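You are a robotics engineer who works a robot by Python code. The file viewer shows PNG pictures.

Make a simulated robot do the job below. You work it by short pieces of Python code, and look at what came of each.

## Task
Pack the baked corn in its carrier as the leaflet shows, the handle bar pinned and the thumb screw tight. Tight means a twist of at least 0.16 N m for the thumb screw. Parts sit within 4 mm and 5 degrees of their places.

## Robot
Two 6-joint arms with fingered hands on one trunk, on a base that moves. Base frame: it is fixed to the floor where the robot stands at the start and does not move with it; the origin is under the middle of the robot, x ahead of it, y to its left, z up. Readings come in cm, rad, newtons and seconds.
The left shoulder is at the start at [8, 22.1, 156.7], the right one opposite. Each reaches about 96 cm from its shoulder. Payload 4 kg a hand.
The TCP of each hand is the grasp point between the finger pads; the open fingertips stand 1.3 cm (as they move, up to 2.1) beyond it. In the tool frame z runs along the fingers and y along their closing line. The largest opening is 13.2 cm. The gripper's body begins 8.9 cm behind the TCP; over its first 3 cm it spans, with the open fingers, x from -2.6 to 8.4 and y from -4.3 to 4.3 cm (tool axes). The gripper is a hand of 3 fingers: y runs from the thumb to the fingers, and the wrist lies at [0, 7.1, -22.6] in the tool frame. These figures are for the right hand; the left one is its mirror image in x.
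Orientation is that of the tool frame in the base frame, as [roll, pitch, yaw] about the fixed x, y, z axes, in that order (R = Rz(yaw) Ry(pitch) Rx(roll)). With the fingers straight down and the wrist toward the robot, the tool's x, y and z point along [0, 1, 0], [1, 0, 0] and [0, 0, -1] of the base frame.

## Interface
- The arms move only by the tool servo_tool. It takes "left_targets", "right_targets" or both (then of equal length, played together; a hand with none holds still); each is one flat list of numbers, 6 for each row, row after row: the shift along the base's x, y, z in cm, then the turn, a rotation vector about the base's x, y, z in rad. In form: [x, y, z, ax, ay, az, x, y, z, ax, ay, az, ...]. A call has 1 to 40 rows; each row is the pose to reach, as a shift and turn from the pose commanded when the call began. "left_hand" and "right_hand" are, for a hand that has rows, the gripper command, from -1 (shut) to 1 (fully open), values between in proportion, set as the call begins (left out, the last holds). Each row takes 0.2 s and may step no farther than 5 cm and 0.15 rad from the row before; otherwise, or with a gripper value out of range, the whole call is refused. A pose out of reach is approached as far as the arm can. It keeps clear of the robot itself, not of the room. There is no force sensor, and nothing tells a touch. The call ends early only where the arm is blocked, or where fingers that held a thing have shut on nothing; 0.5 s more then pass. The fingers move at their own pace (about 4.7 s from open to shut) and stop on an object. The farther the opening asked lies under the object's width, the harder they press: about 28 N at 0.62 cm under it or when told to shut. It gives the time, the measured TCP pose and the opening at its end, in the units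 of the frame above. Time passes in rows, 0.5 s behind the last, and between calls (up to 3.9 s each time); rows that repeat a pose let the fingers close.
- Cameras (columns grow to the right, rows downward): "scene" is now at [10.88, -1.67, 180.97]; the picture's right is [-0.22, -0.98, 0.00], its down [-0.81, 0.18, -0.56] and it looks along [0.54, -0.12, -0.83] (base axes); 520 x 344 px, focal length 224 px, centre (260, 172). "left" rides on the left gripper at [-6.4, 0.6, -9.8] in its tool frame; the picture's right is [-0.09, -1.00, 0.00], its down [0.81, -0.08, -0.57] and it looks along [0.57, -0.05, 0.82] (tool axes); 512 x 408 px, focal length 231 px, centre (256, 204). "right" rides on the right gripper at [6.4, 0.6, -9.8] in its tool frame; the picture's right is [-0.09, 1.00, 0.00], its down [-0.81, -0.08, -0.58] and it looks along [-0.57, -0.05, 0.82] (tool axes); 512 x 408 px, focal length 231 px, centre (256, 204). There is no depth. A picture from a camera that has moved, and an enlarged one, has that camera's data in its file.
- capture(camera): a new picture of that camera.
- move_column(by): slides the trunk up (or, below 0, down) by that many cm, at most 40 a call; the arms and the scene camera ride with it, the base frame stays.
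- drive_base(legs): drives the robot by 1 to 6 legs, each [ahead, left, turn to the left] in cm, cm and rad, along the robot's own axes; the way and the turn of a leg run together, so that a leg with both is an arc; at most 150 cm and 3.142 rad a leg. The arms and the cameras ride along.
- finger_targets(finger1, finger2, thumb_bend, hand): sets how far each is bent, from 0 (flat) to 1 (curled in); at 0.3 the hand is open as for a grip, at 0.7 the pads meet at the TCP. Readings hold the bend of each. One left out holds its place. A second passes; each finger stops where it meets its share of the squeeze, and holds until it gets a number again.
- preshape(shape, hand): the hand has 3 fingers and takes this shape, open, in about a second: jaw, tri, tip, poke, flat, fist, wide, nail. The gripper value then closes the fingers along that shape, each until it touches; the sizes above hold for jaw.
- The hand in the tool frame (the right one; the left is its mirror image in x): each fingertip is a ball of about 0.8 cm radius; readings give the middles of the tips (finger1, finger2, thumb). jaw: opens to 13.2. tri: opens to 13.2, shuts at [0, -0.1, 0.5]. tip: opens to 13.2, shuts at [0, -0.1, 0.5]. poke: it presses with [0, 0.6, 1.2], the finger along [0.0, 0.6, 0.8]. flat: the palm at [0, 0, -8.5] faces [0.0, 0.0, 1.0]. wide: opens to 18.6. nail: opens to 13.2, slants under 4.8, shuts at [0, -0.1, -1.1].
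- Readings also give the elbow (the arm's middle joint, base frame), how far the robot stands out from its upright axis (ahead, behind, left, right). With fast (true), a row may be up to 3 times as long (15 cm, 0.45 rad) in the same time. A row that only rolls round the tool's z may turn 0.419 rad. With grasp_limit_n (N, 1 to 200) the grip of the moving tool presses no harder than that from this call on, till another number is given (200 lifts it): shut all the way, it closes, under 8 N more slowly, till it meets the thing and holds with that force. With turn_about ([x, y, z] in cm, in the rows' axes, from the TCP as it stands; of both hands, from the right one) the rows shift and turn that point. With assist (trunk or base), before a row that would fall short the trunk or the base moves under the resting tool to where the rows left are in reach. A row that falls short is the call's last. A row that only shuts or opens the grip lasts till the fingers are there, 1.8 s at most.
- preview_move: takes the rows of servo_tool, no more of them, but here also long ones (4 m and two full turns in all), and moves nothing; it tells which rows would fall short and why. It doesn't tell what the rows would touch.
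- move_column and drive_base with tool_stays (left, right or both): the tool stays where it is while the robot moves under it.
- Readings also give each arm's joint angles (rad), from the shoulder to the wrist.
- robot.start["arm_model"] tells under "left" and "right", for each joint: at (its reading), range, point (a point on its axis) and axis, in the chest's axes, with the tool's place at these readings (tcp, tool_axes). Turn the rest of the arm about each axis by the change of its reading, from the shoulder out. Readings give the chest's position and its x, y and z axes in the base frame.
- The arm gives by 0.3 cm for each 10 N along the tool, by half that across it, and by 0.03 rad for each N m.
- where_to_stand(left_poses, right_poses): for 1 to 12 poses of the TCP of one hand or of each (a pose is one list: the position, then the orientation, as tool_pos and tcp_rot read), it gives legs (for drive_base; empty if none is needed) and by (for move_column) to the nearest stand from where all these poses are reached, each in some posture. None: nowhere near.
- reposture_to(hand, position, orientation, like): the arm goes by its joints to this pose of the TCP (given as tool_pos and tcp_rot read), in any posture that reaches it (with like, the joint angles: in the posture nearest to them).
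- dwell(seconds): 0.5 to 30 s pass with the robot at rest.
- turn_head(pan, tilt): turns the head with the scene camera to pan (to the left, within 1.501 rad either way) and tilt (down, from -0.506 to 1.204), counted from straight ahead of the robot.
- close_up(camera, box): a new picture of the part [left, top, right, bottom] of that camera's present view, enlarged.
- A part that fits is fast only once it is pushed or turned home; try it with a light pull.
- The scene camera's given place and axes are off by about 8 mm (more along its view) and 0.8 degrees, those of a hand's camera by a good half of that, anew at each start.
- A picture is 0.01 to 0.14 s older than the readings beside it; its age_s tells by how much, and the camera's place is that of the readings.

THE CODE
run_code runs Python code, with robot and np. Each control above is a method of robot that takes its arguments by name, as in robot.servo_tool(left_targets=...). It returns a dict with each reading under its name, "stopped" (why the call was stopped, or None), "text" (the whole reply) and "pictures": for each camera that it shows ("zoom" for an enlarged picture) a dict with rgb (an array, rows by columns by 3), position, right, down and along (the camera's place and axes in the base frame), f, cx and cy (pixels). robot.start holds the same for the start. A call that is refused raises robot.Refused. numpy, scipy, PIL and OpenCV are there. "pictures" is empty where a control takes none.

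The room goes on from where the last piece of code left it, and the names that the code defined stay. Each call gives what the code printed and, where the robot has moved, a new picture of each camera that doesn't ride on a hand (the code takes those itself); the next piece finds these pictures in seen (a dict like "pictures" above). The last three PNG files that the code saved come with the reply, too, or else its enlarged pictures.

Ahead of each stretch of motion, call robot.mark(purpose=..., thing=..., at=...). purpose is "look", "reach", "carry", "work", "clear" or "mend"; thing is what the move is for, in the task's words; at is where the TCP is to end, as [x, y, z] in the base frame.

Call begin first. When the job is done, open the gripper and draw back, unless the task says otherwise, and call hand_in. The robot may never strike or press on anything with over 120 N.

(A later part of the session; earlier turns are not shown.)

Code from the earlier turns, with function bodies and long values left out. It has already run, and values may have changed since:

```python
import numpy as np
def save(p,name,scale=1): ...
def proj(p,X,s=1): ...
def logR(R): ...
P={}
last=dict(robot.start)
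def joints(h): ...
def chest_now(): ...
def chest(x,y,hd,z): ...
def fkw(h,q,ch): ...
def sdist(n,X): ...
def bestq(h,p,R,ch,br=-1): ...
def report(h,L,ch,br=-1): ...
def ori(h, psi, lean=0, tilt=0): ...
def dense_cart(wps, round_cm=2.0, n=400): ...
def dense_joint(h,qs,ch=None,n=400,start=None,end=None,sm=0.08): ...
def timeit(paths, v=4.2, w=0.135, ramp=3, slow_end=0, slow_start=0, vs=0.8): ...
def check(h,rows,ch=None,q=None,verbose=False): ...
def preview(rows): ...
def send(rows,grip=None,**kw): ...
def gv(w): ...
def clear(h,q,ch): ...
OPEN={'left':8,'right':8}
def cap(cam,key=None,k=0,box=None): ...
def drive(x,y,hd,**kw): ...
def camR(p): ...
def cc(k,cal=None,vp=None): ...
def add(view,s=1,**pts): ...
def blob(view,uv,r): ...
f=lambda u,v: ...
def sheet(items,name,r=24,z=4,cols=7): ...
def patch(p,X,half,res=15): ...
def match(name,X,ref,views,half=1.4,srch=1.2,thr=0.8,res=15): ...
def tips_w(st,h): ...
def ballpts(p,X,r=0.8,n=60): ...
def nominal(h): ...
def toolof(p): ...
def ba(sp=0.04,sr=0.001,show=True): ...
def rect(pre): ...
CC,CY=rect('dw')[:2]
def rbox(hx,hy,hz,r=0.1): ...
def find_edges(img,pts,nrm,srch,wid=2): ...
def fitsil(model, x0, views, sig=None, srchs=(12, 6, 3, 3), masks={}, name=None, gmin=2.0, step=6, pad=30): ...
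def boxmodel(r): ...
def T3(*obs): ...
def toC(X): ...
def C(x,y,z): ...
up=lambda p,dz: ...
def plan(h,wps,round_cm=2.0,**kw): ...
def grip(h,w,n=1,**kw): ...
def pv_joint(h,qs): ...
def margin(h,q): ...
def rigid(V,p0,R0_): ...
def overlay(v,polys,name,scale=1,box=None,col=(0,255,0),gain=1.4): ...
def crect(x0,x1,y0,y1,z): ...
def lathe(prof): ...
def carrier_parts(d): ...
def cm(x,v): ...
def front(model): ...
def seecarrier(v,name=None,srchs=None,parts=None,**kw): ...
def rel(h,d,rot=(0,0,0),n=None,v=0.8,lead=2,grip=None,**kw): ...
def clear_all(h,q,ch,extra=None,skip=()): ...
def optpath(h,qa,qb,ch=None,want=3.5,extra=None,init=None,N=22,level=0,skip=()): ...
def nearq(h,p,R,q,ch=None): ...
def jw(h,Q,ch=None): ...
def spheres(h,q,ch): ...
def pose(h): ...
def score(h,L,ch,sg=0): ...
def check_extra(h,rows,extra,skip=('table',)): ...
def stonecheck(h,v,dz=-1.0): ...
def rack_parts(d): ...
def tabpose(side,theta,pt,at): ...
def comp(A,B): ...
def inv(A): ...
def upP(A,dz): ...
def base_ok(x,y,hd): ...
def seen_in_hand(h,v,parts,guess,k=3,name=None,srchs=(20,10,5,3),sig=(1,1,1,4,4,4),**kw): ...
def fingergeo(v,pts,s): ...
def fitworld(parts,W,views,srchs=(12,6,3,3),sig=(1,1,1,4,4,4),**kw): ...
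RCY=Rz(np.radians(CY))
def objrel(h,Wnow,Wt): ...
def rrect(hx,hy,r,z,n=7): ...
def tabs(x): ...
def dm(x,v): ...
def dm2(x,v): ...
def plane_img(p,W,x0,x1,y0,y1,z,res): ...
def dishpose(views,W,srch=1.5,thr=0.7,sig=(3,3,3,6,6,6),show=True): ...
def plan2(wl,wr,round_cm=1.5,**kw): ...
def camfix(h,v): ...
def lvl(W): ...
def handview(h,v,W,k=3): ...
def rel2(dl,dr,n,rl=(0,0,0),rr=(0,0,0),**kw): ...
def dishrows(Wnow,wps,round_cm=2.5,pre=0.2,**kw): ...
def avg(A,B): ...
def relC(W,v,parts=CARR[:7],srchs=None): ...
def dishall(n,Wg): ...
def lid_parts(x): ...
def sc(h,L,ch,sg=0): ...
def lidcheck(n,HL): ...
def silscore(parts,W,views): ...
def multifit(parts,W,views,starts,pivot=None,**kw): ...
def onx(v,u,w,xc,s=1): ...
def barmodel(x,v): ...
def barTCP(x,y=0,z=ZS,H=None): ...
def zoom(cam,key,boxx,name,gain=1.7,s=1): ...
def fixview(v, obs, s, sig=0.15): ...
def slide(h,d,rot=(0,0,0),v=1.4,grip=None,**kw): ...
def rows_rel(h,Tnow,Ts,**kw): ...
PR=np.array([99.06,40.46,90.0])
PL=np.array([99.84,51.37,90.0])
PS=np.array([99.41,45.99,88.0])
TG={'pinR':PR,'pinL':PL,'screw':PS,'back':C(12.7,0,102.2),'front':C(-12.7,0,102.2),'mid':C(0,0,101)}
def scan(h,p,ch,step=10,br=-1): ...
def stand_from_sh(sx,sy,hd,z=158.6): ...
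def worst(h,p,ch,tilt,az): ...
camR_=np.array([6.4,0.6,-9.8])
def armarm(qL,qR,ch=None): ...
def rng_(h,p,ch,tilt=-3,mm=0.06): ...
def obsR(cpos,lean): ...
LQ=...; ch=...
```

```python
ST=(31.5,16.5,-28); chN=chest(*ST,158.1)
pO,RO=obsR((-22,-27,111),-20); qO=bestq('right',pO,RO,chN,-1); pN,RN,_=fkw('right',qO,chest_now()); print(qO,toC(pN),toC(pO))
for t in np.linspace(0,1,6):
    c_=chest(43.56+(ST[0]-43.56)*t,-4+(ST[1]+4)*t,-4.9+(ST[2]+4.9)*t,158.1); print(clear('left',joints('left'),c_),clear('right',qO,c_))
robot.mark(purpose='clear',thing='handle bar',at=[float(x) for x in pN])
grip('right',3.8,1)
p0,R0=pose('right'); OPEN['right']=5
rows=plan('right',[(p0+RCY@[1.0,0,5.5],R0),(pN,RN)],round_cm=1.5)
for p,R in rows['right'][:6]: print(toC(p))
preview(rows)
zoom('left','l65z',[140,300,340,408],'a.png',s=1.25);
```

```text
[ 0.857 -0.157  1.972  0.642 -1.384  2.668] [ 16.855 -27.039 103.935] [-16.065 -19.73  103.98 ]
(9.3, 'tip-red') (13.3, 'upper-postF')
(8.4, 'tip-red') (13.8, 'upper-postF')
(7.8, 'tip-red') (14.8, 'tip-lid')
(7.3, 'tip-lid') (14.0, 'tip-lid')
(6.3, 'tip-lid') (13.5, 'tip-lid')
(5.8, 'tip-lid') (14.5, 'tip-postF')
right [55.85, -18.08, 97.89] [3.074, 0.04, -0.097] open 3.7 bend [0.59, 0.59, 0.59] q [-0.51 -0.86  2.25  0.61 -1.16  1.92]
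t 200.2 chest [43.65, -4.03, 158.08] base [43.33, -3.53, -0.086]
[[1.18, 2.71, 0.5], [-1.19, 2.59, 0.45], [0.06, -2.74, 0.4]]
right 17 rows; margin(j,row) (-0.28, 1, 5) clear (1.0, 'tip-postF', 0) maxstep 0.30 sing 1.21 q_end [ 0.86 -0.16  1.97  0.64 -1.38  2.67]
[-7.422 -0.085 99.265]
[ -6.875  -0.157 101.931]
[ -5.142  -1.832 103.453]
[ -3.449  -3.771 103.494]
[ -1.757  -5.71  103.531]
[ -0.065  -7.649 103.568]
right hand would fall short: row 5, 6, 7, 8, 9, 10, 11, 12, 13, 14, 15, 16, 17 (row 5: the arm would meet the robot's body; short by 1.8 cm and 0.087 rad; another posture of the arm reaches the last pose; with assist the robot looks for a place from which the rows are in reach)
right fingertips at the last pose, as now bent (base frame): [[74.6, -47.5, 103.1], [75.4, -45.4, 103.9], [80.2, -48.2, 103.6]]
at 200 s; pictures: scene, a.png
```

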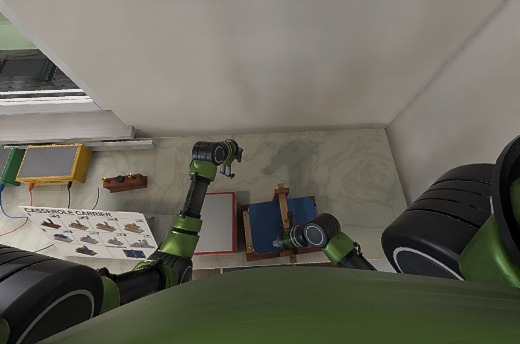

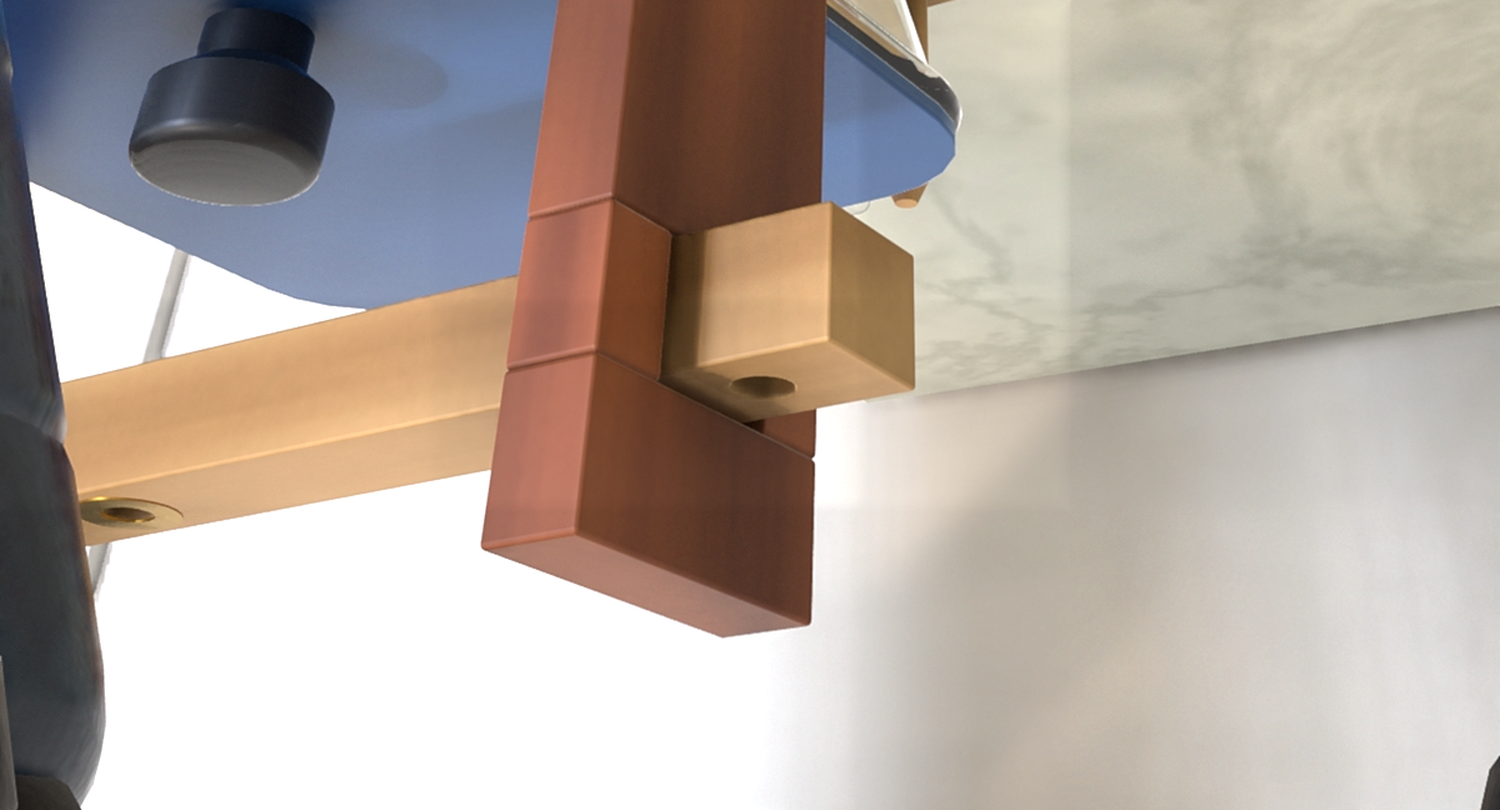

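```python
for psi,pp in [(-96,C(-7,0,104)),(-110,C(-7,0,104)),(-115,C(-6.5,-1,104)),(-120,C(-6.5,-1,104))]:
    R=ori('right',psi,-3,-3); print(psi)
    for t in np.linspace(0,1,6):
        c_=chest(43.56+(ST[0]-43.56)*t,-4+(ST[1]+4)*t,-4.9+(ST[2]+4.9)*t,158.1); q=bestq('right',pp,R,c_); print('  ',np.round(q,2),margin('right',q).min().round(2),armarm(joints('left'),q,c_))
```

```text
-96
   [-0.41 -0.86  2.43  0.62 -1.35  1.94] 0.14 (19.7, 'fore', 'palm')
   [-0.07 -0.74  2.39  0.65 -1.67  1.66] 0.18 (20.0, 'brk', 'cam')
   [ 0.05 -0.58  2.32  0.66 -1.87  1.56] 0.12 (17.9, 'brk', 'cam')
   [ 0.08 -0.42  2.23  0.66 -1.99  1.51] 0.02 (16.0, 'brk', 'cam')
   [ 0.08 -0.26  2.11  0.67 -2.07  1.47] -0.06 (14.4, 'brk', 'cam')
   [ 0.05 -0.1   1.96  0.66 -2.11  1.43] -0.1 (13.3, 'brk', 'finger')
-110
   [-0.48 -0.91  2.44  0.54 -1.15  2.2 ] 0.13 (19.8, 'fore', 'palm')
   [-0.07 -0.78  2.41  0.64 -1.5   1.83] 0.16 (21.2, 'fore', 'palm')
   [ 0.07 -0.62  2.34  0.66 -1.71  1.72] 0.1 (19.3, 'brk', 'cam')
   [ 0.11 -0.46  2.25  0.67 -1.85  1.67] 0.06 (17.5, 'brk', 'cam')
   [ 0.1  -0.29  2.14  0.68 -1.93  1.65] 0.08 (15.1, 'brk', 'finger')
   [ 0.07 -0.13  2.    0.68 -1.97  1.62] 0.03 (12.6, 'brk', 'finger')
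-115
   [-0.35 -0.92  2.44  0.56 -1.16  2.16] 0.13 (20.8, 'fore', 'palm')
   [ 0.02 -0.78  2.41  0.64 -1.51  1.83] 0.15 (21.7, 'fore', 'palm')
   [ 0.13 -0.62  2.34  0.66 -1.7   1.74] 0.04 (20.3, 'brk', 'cam')
   [ 0.15 -0.45  2.25  0.67 -1.82  1.71] 0.02 (17.6, 'brk', 'finger')
   [ 0.13 -0.28  2.13  0.68 -1.9   1.69] 0.11 (15.1, 'brk', 'finger')
   [ 0.1  -0.12  1.99  0.68 -1.94  1.67] 0.07 (12.9, 'brk', 'finger')
-120
   [-0.4  -0.94  2.44  0.52 -1.08  2.28] 0.12 (20.9, 'fore', 'palm')
   [ 0.02 -0.8   2.41  0.63 -1.44  1.9 ] 0.15 (21.8, 'fore', 'palm')
   [ 0.14 -0.63  2.35  0.65 -1.64  1.8 ] 0.03 (20.0, 'brk', 'finger')
   [ 0.16 -0.46  2.26  0.66 -1.77  1.77] 0.01 (17.4, 'brk', 'finger')
   [ 0.14 -0.3   2.14  0.68 -1.84  1.76] 0.12 (14.9, 'brk', 'finger')
   [ 0.1  -0.13  2.    0.68 -1.89  1.73] 0.12 (12.8, 'brk', 'finger')
at 200 s; pictures: none, as the robot has not moved
```

```python
p0,R0=pose('right'); pA=(p0+RCY@[1.2,0,5.3],R0); qA=nearq('right',*pA,joints('right'))
qs=optpath('right',qA,qO)
D1=dense_cart([(p0,R0),pA],n=40); D2=dense_joint('right',qs,start=pA,end=(pN,RN),n=200)
D_=dense_cart([(p0,R0)]+D2[::10]+[D2[-1]],round_cm=1.3)
rows=timeit({'right':D_}); check('right',rows['right']); preview(rows)
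for p,R in rows['right']: print(toC(p),armarm(joints('left'),nearq('right',p,R,qO)))
```

```text
right 18 rows; margin(j,row) (0.08, 1, 7) clear (1.0, 'tip-postF', 0) maxstep 0.11 sing 1.21 q_end [ 0.86 -0.16  1.97  0.64 -1.38  2.67]
every row is in reach
right fingertips at the last pose, as now bent (base frame): [[74.6, -47.5, 103.1], [75.4, -45.4, 103.9], [80.2, -48.2, 103.6]]
[-7.358 -0.084 99.286] (20.3, 'fore', 'palm')
[ -6.645  -0.128 101.984] (19.8, 'fore', 'palm')
[ -3.758  -1.338 103.401] (19.8, 'fore', 'palm')
[ -0.968  -3.011 103.543] (19.3, 'fore', 'palm')
[  1.657  -4.837 103.561] (19.1, 'brk', 'palm')
[  4.167  -6.687 103.504] (18.0, 'brk', 'palm')
[  6.489  -8.525 103.453] (17.8, 'brk', 'palm')
[  8.487 -10.361 103.435] (18.6, 'brk', 'palm')
[ 10.085 -12.189 103.425] (20.3, 'brk', 'palm')
[ 11.314 -13.982 103.405] (22.5, 'brk', 'palm')
[ 12.282 -15.736 103.38 ] (24.8, 'brk', 'palm')
[ 13.103 -17.467 103.365] (26.8, 'upper', 'upper')
[ 13.868 -19.205 103.374] (26.6, 'upper', 'upper')
[ 14.633 -20.99  103.419] (26.5, 'upper', 'upper')
[ 15.413 -22.867 103.516] (26.5, 'upper', 'upper')
[ 16.173 -24.879 103.685] (26.6, 'fore', 'upper')
[ 16.634 -26.308 103.846] (26.7, 'fore', 'upper')
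[ 16.855 -27.039 103.935] (26.8, 'fore', 'upper')
at 200 s; pictures: scene
```

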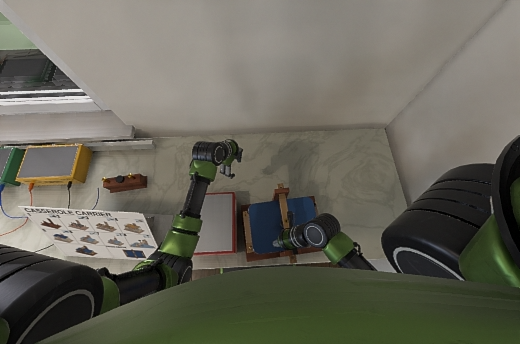

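```python
send(rows,grip={'right':gv(7.0)}); OPEN['right']=7
robot.mark(purpose='reach',thing='first pin',at=[99.06,40.46,89.9])
drive(*ST)
save(cap('right','r66',k=3),'a.png'); save(cap('left','l66',k=3),'b.png'); save(cap('scene','s66',k=3),'c.png')
```

```text
right err [ 0.049 -0.117 -0.027] [ 0.056 -0.052  0.013]
right [77.46, -47.6, 103.87] [-3.137, 0.351, -1.889] open 6.96 bend [0.49, 0.49, 0.49] q [ 0.87 -0.16  1.98  0.65 -1.39  2.66]
t 204.3 chest [43.71, -3.94, 158.03] base [43.33, -3.53, -0.086]
left [73.54, -2.34, 97.25] [3.137, -0.106, -2.71] open 5.01 bend [0.55, 0.55, 0.55] q [-0.37 -0.06  1.73  0.3  -1.02  2.83]
right [45.6, -37.06, 103.82] [-3.139, 0.351, -2.298] open 6.96 bend [0.49, 0.49, 0.49] q [ 0.87 -0.16  1.98  0.65 -1.39  2.66]
t 206.9 chest [31.78, 16.33, 158.05] base [31.8, 16.48, -0.493]
at 207 s; pictures: scene, a.png, b.png, c.png
```

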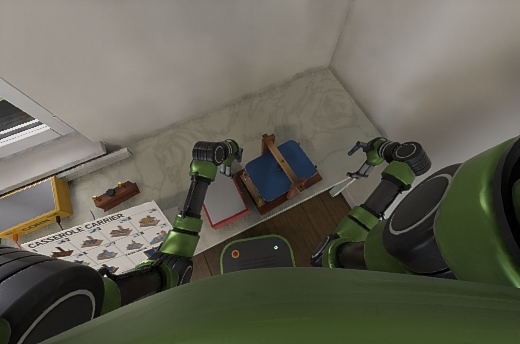

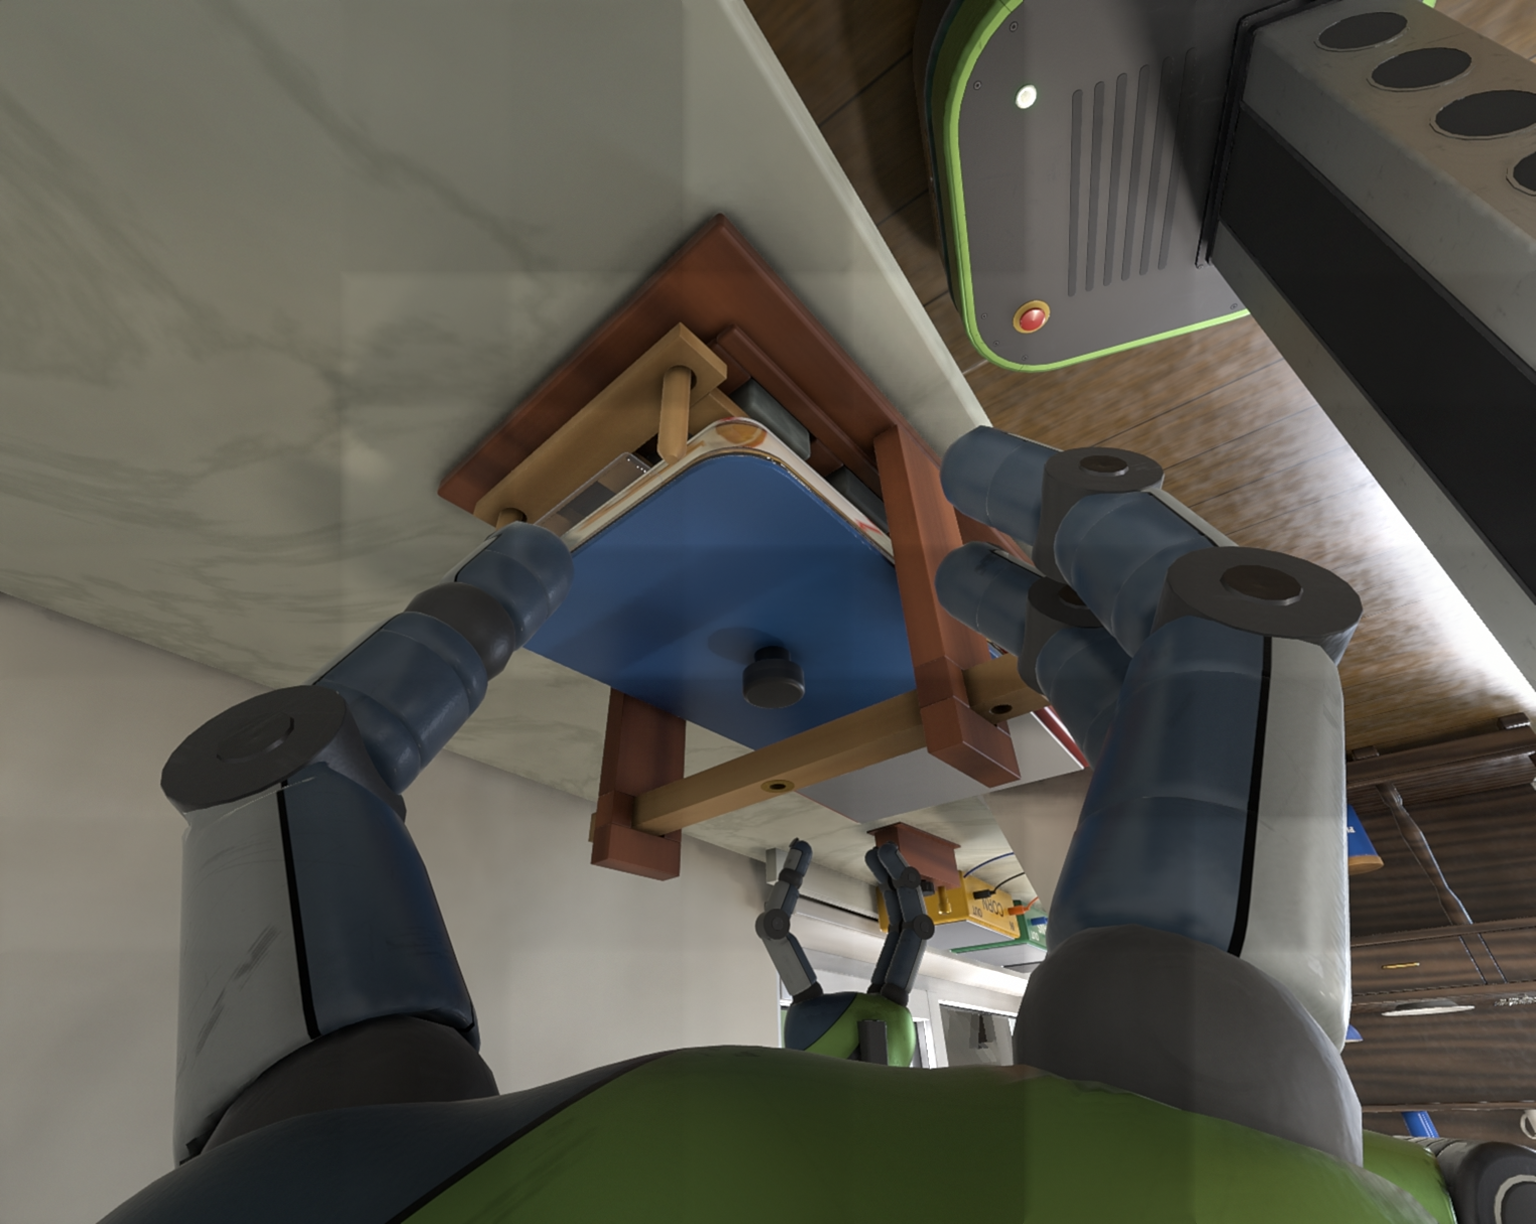

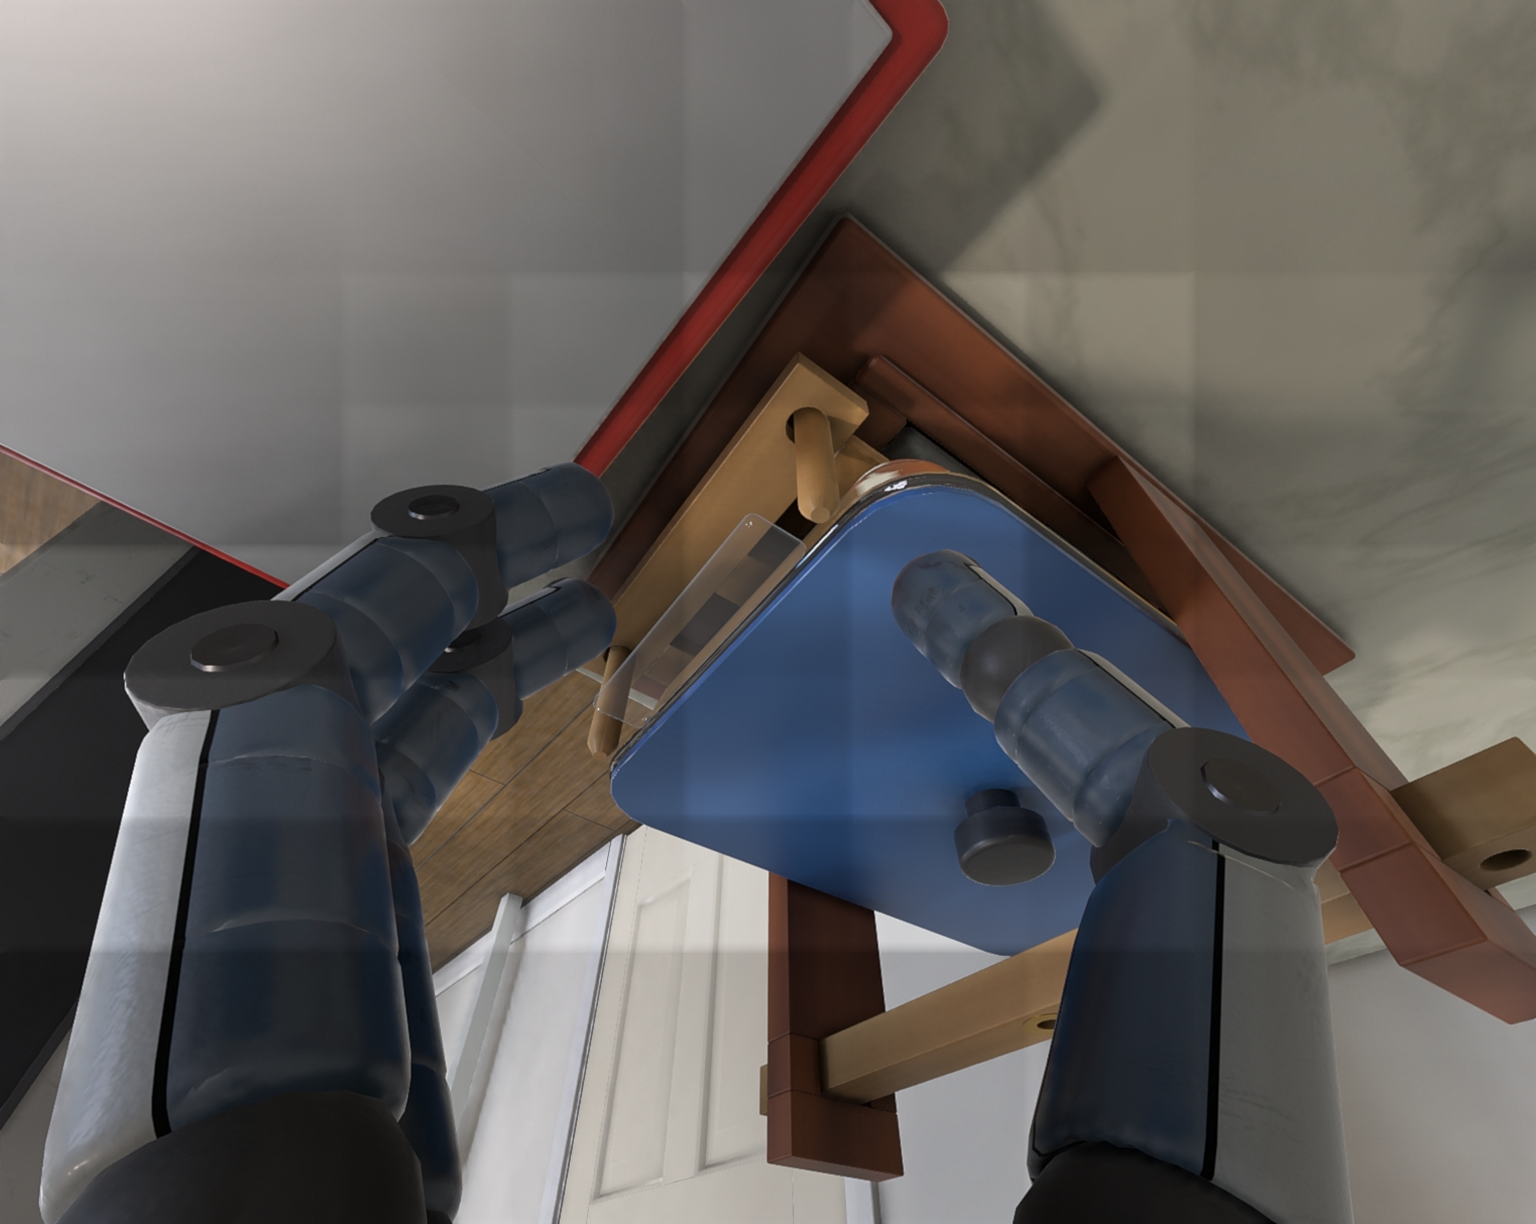

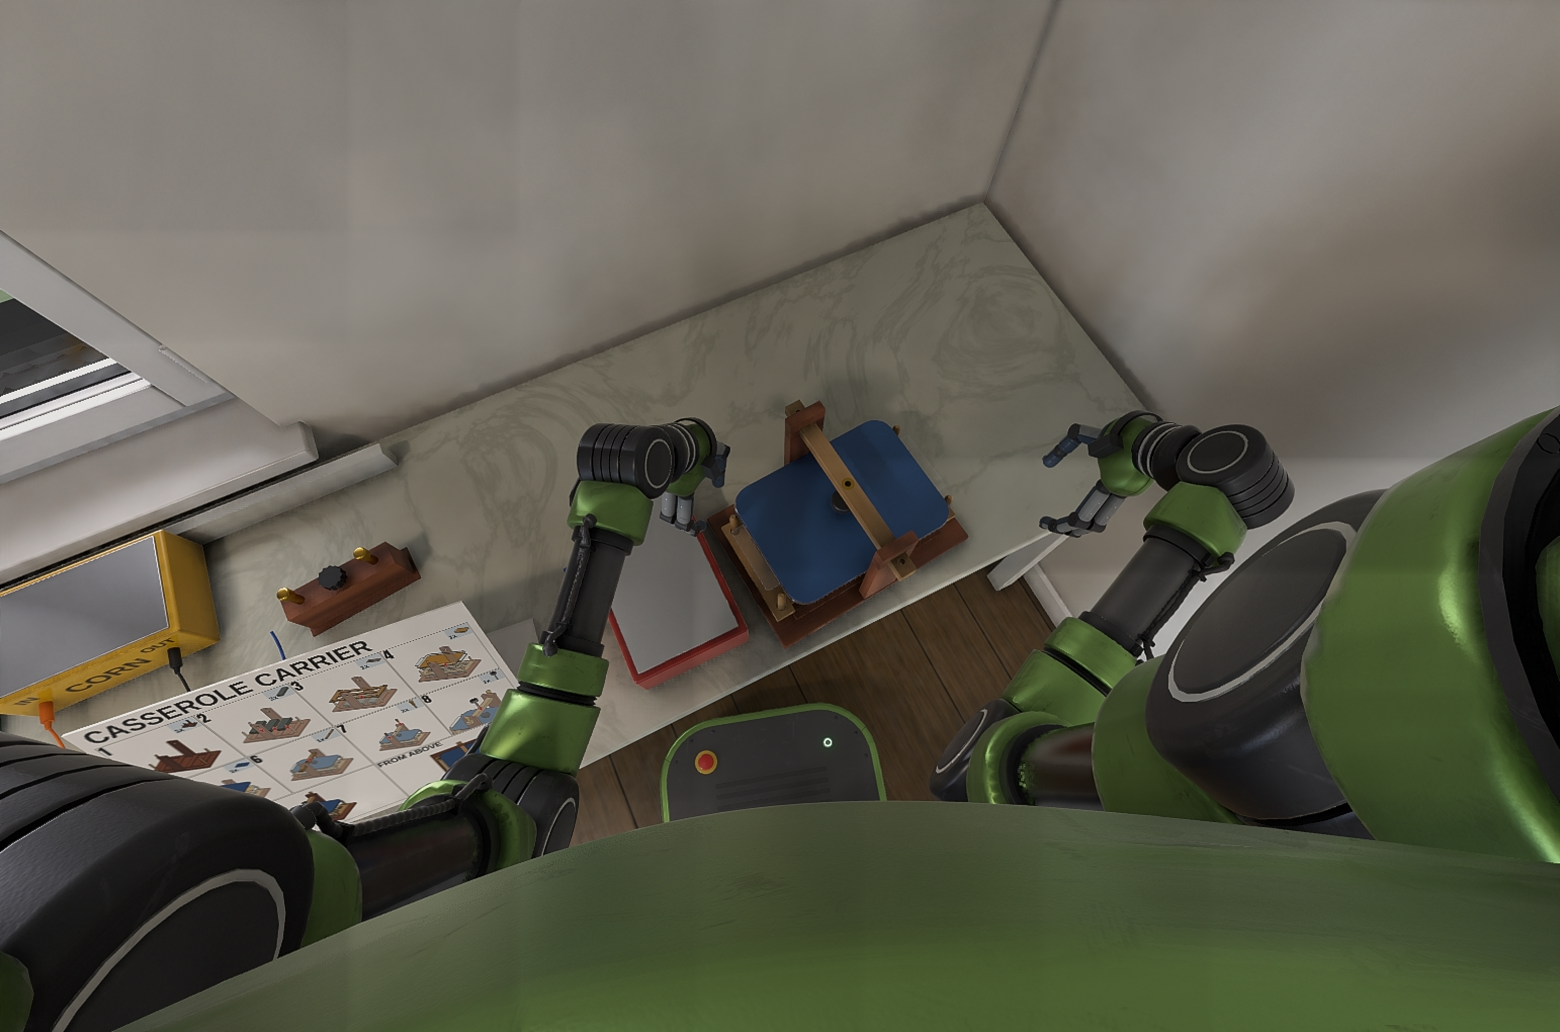

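```python
OPEN['left']=3.2
RP=ori('left',155,0,-3); gP=np.array([99.06,40.46,89.35])-RP@[0,0.25,0.43]
rows=plan('left',[(up(gP,9),RP),(up(gP,3.5),RP)],round_cm=2.5,slow_end=0.5,vs=1.2); preview(rows)
```

```text
left 16 rows; margin(j,row) (0.19, 5, 0) clear (2.2, 'tip-pins', 15) maxstep 0.11 sing 1.01 q_end [ 0.72  0.23  1.26  0.46 -1.01  2.32]
every row is in reach
left fingertips at the last pose, as now bent (base frame): [[96.7, 42.8, 93.0], [95.7, 40.6, 93.0], [102.2, 38.9, 92.7]]
at 207 s; pictures: scene
```

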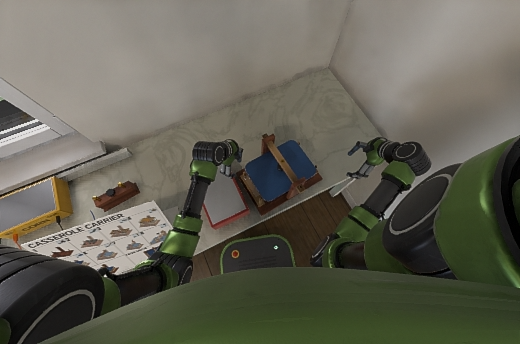

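```python
send(rows,grip={'left':gv(2.8)})
save(cap('left','l67',k=3),'a.png'); zoom('left','l67z',[205,20,305,200],'b.png',s=1.2); zoom('scene','s67',[85,160,150,215],'c.png',s=3);
```

```text
left err [-0.129  0.033  0.085] [-0.174 -0.198 -0.121]
left [99.26, 40.4, 93.4] [3.095, -0.001, -2.008] open 2.66 bend [0.62, 0.62, 0.62] q [ 0.73  0.22  1.28  0.46 -1.02  2.32]
t 211.3 chest [31.84, 16.46, 158.08] base [31.8, 16.47, -0.493]
at 211 s; pictures: scene, a.png, b.png, c.png
```

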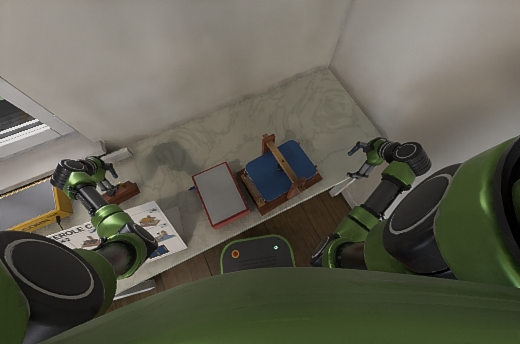

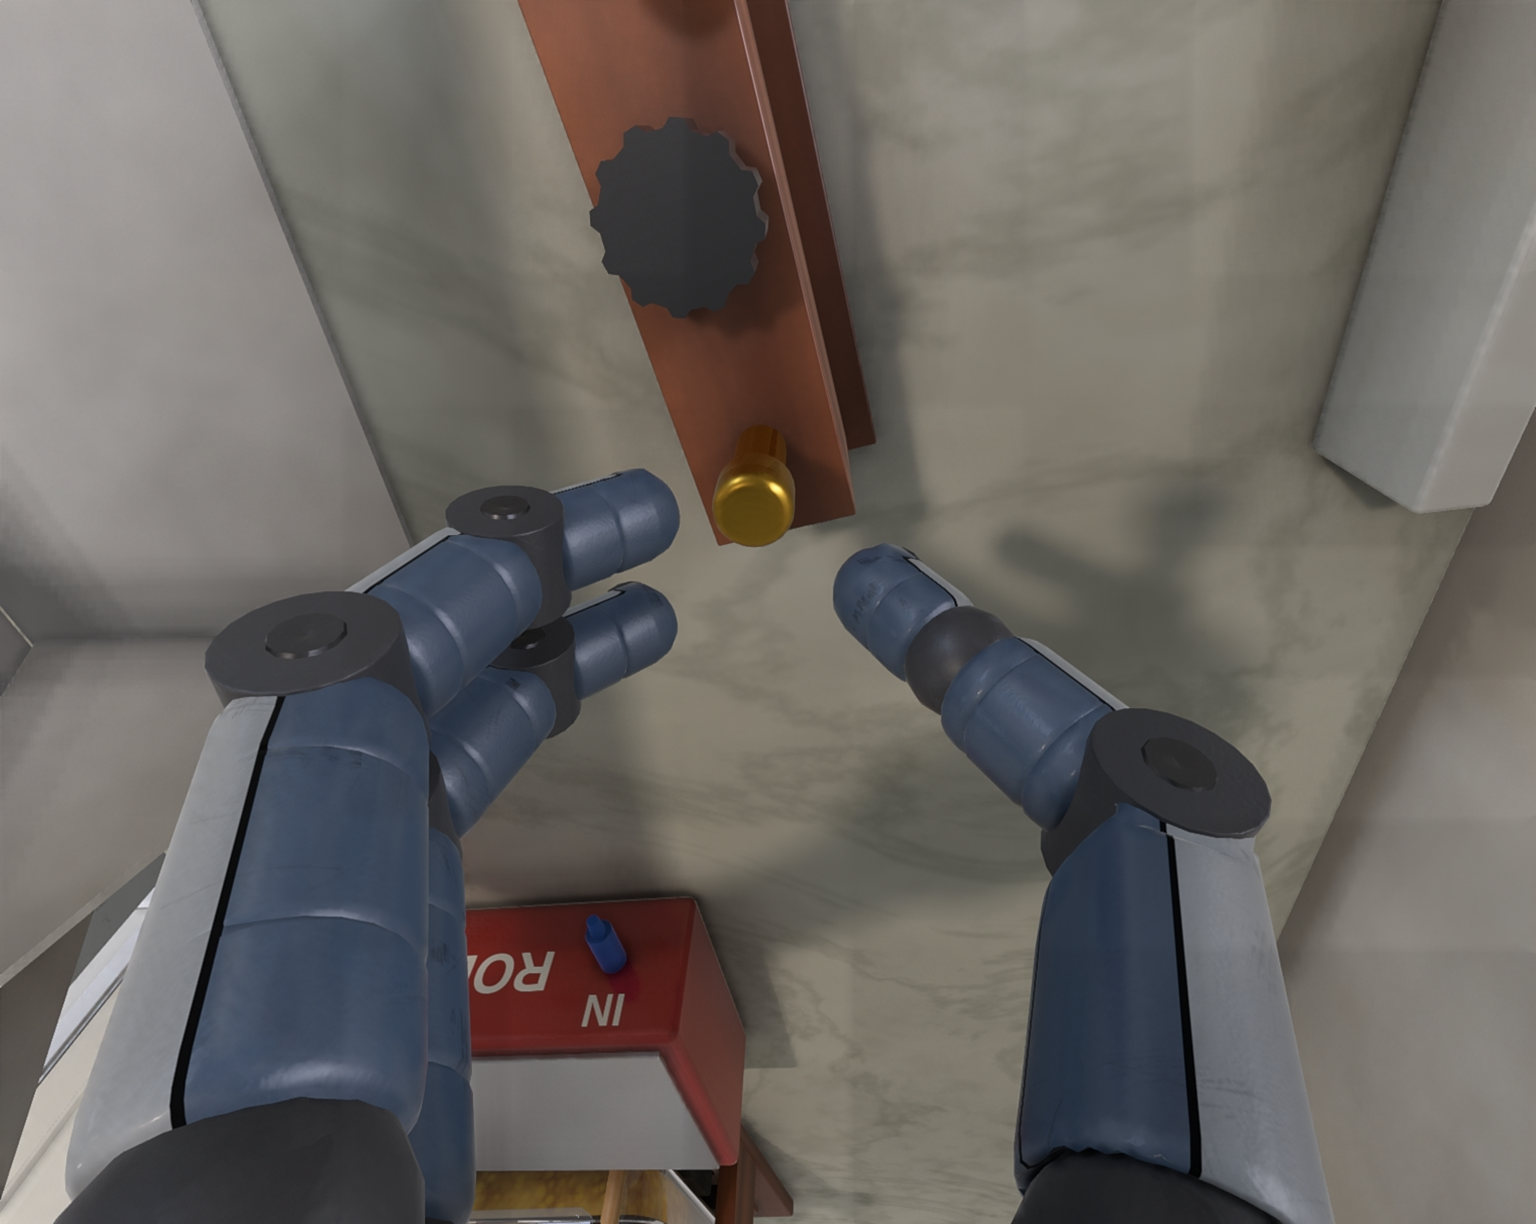

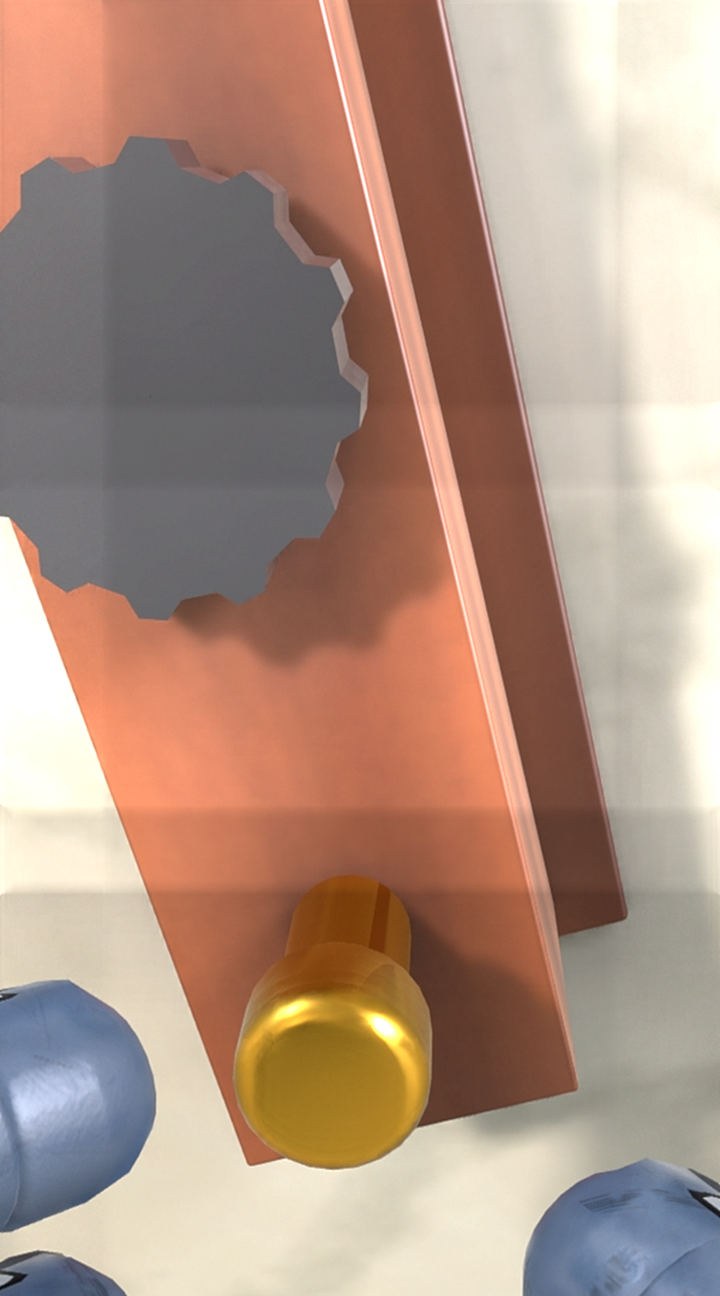

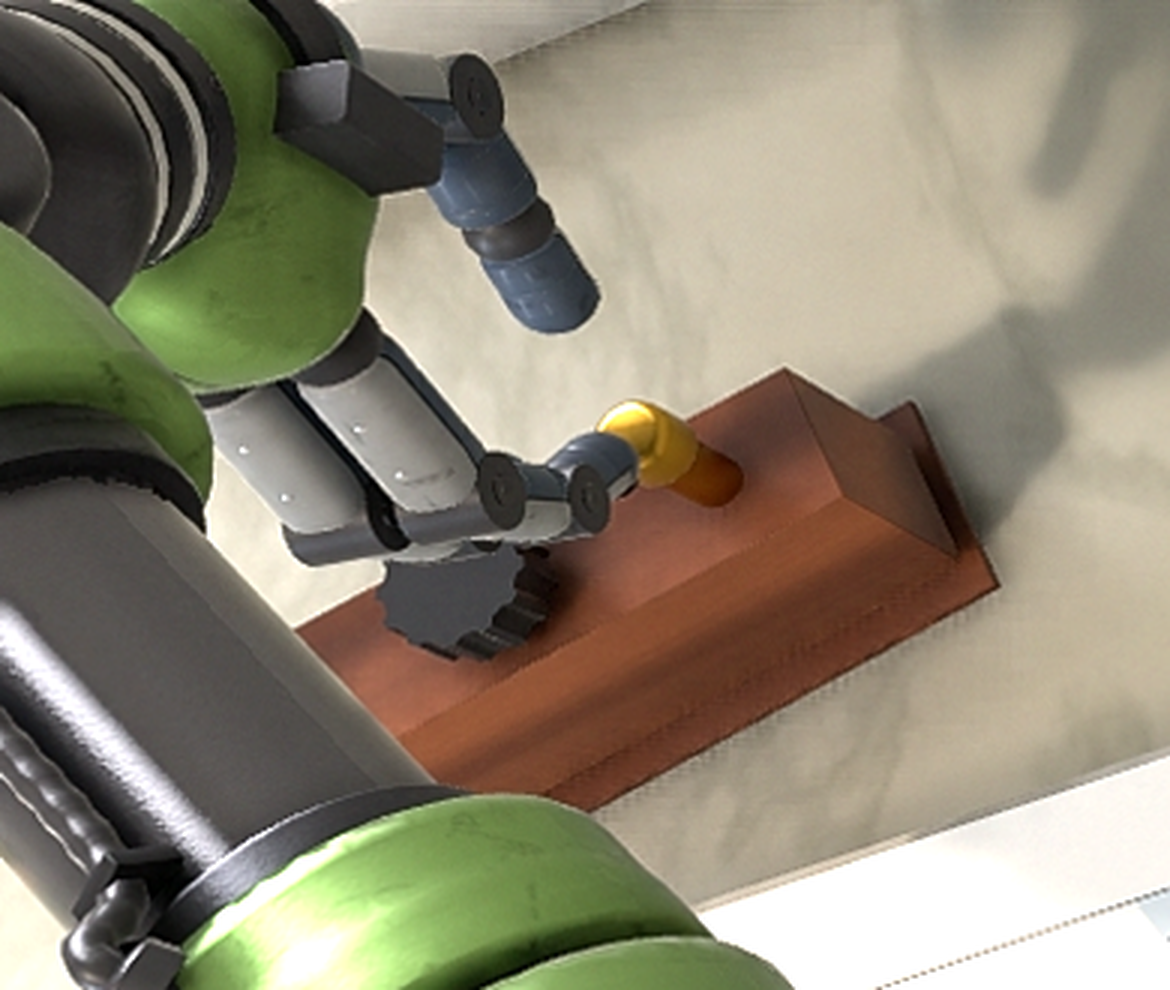

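```python
for o in [(('l67z',249,1166,1.2),('s65',1075,398,4),('s67',842,497,3)),(('l67z',577,1090,1.2),('s65',1081,203,4),('s67',786,368,3)),(('l67z',627,916,1.2),('s65',1257,258,4),('s67',914,399,3)),(('l67z',331,1078,1.2),('s65',830,251,4)),(('l67',680,221,1),('s65',583,335,4))]: print(T3(*o))
def rcyl(r,z0,z1,c0,c1):
    a=np.linspace(0,np.pi/2,5); return lathe([(r-c0+c0*np.sin(t),z0+c0-c0*np.cos(t)) for t in a]+[(r-c1+c1*np.cos(t),z1-c1+c1*np.sin(t)) for t in a])
def pinmodel(x,v):
    o=np.array([x[0],x[1],x[2]]); 
    if v=='s65': o=o+[x[8],x[9],0]
    if v=='l15': o=o+[x[10],x[11],0]
    return [rcyl(x[3],-x[4],0,x[5],x[5])+o, rcyl(x[6],-x[7],-x[4]+.1,0.02,0.02)+o]
x=fitsil(pinmodel,[99.06,40.46,90.0,0.8,1.8,0.25,0.6,4.0,0,0,0,0],['l67z','s65','l15'],sig=[.5,.5,.2,.1,.3,.1,.1,.3,.1,.1,.1,.1],srchs=(12,6,3,3),name='a.png',step=4)
```

```text
(array([96.825, 38.132, 86.267]), array([0.07, 0.04, 0.03]))
(array([100.755,  37.826,  86.232]), array([0.06, 0.04, 0.06]))
(array([101.75 ,  37.228,  80.289]), array([0.11, 0.04, 0.1 ]))
(array([98.994, 40.57 , 89.969]), array([0.03, 0.03]))
(array([99.382, 45.996, 88.009]), array([0.02, 0.02]))
fit [98.997 40.445 90.232  0.815  1.974  0.391  0.568  4.134  0.009  0.04   0.066 -0.097] n 281 inl 0.61
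at 211 s; pictures: a.png
```

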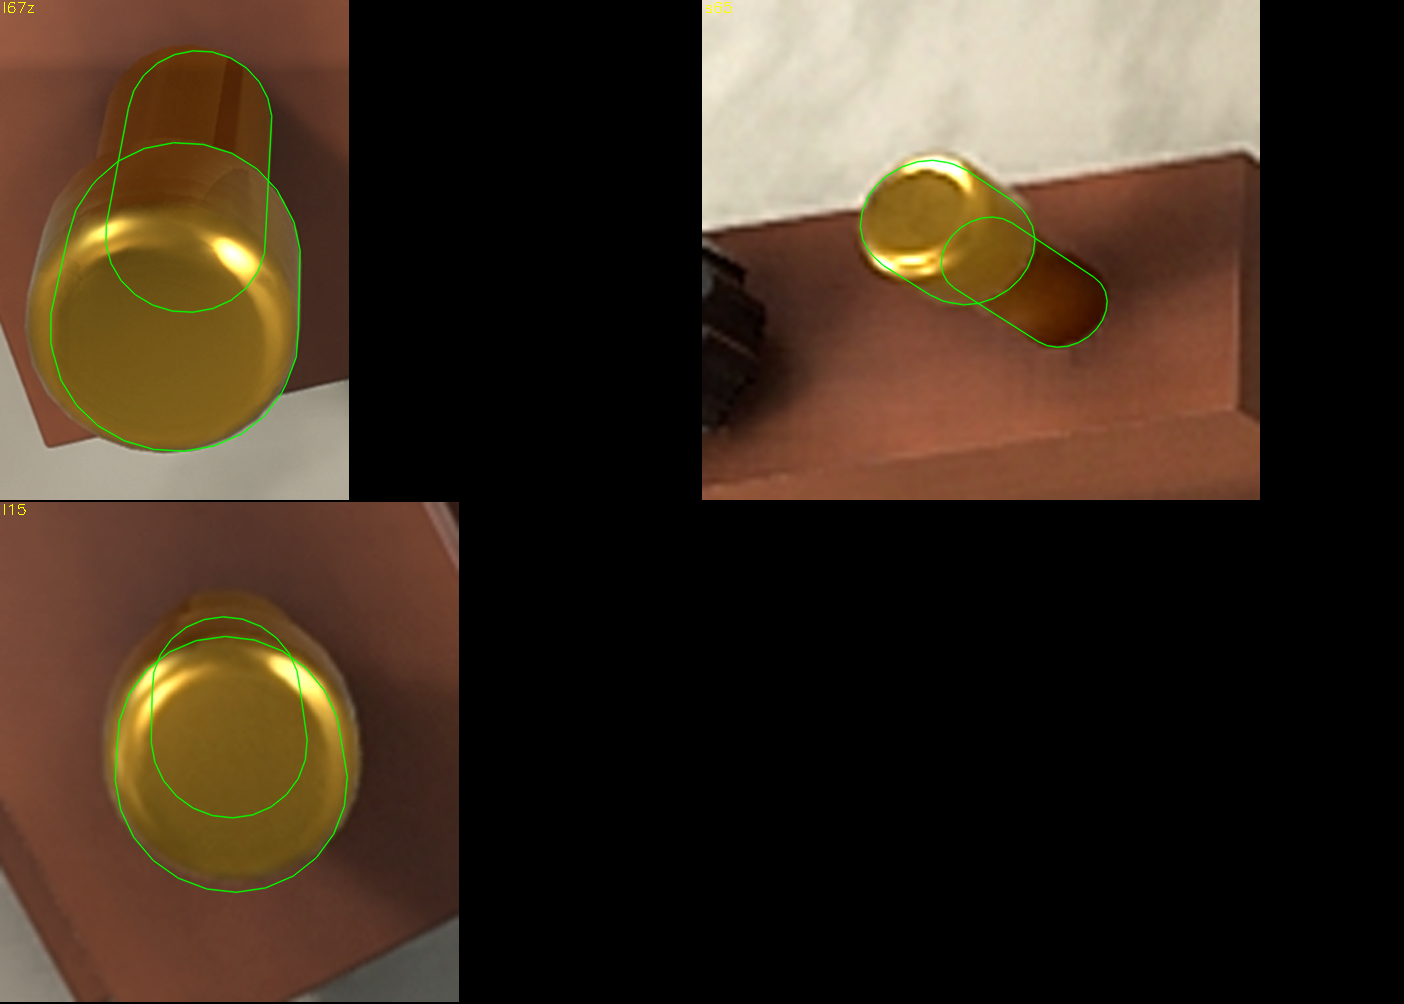

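```python
x=fitsil(pinmodel,[98.95,40.50,90.15,0.9,1.9,0.3,0.65,3.95,0,0,0.12,0.0],['l67z','s65','l15'],sig=[.3,.3,.15,.05,.3,.1,.05,.2,.1,.1,.1,.1],srchs=(5,3,3),name='a.png',step=4); xpin=x
```

```text
fit [98.938 40.516 90.159  0.906  1.627  0.357  0.65   3.826  0.044 -0.081  0.225 -0.029] n 342 inl 0.87
at 211 s; pictures: a.png
```

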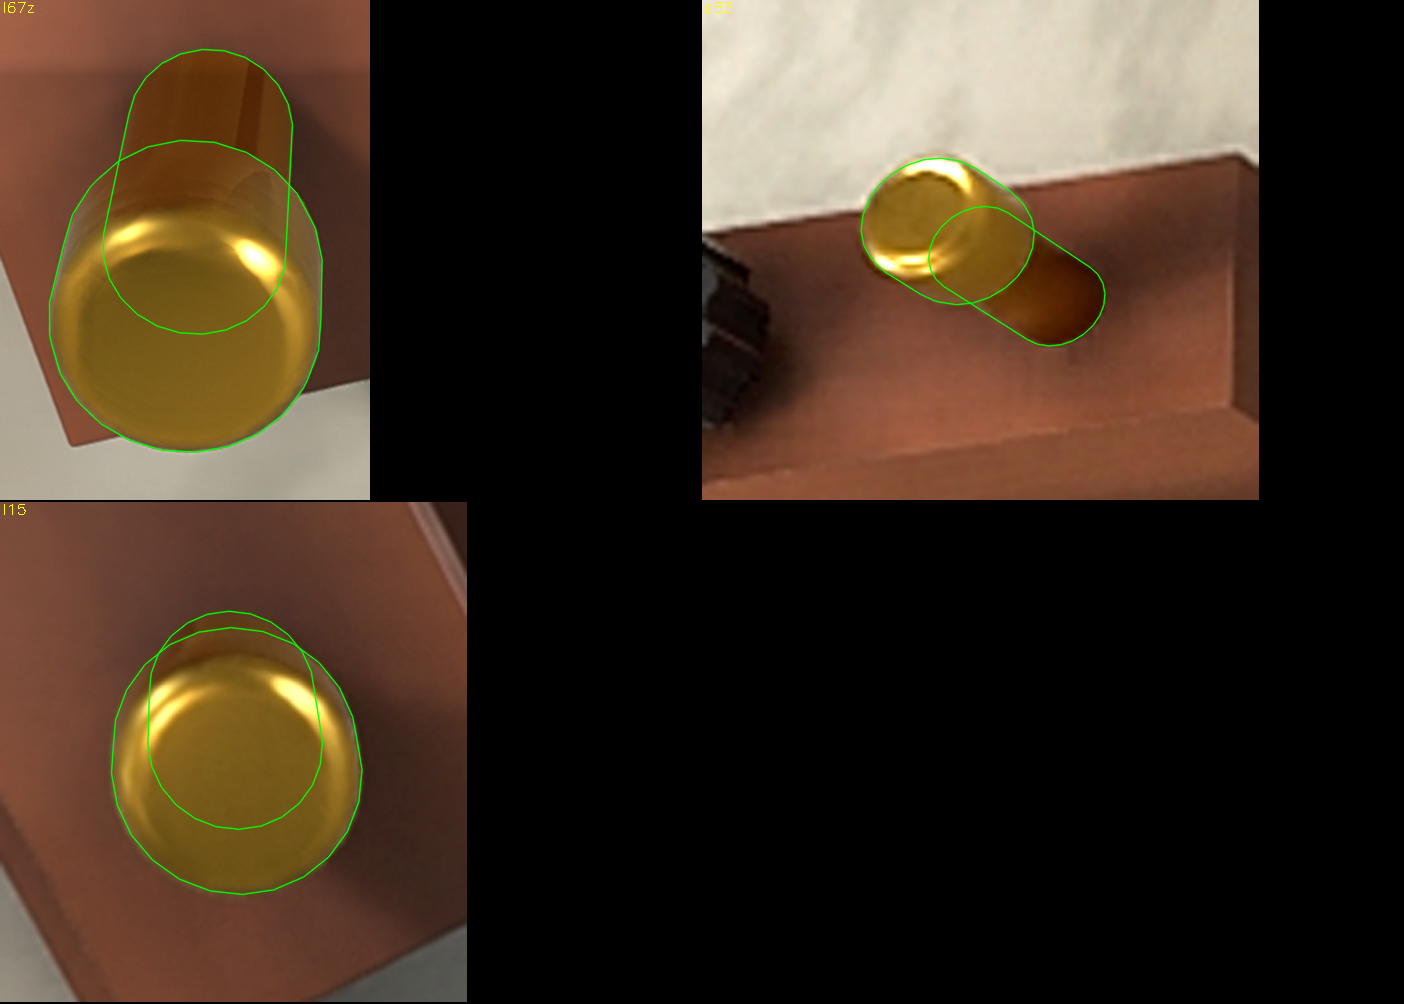

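```python
PIN=[rcyl(0.9,-1.6,0,0.33,0.33),rcyl(0.65,-3.87,-1.5,0.02,0.02)]
Tn=toolof(P['l67z']); gP=np.array([98.94,40.52,89.54])-RP@[0,0.18,0.43]
d=gP-Tn[0]; print(d,np.degrees(logR(RP@Tn[1].T)),last['left_fingertips'])
rel('left',d,np.degrees(logR(RP@Tn[1].T)),n=4,lead=2)
zoom('left','l68z',[195,115,315,245],'b.png',s=1.4,gain=1.4)
Hp,Wp=seen_in_hand('left','l68z',PIN,comp(inv(pose('left')),(np.array([98.94,40.52,90.16]),np.eye(3))),name='a.png',srchs=(12,6,3),sig=(.3,.3,.1,.3,.3,.01)); print(Hp[0],Hp[1][:,2])
```

```text
[ 0.029  0.079 -3.342] [0.157 0.121 0.193] [[-1.22, 2.22, 0.54], [1.2, 2.13, 0.52], [0.01, -2.31, 0.42]]
moved [-0.015  0.092 -3.399] [-0.029 -0.046  0.066]
left [99.14, 40.53, 89.97] [3.095, -0.001, -2.008] open 2.66 bend [0.62, 0.62, 0.62] q [ 0.73  0.25  1.15  0.49 -0.92  2.26]
t 212.6 chest [31.85, 16.47, 158.08] base [31.8, 16.47, -0.493]
fit [ 0.125  0.079 -0.016 -0.501  0.061 -0.   ] n 176 inl 0.94
[-0.076  0.151 -0.185] [-0.007  0.05  -0.999]
at 213 s; pictures: scene, b.png, a.png
```

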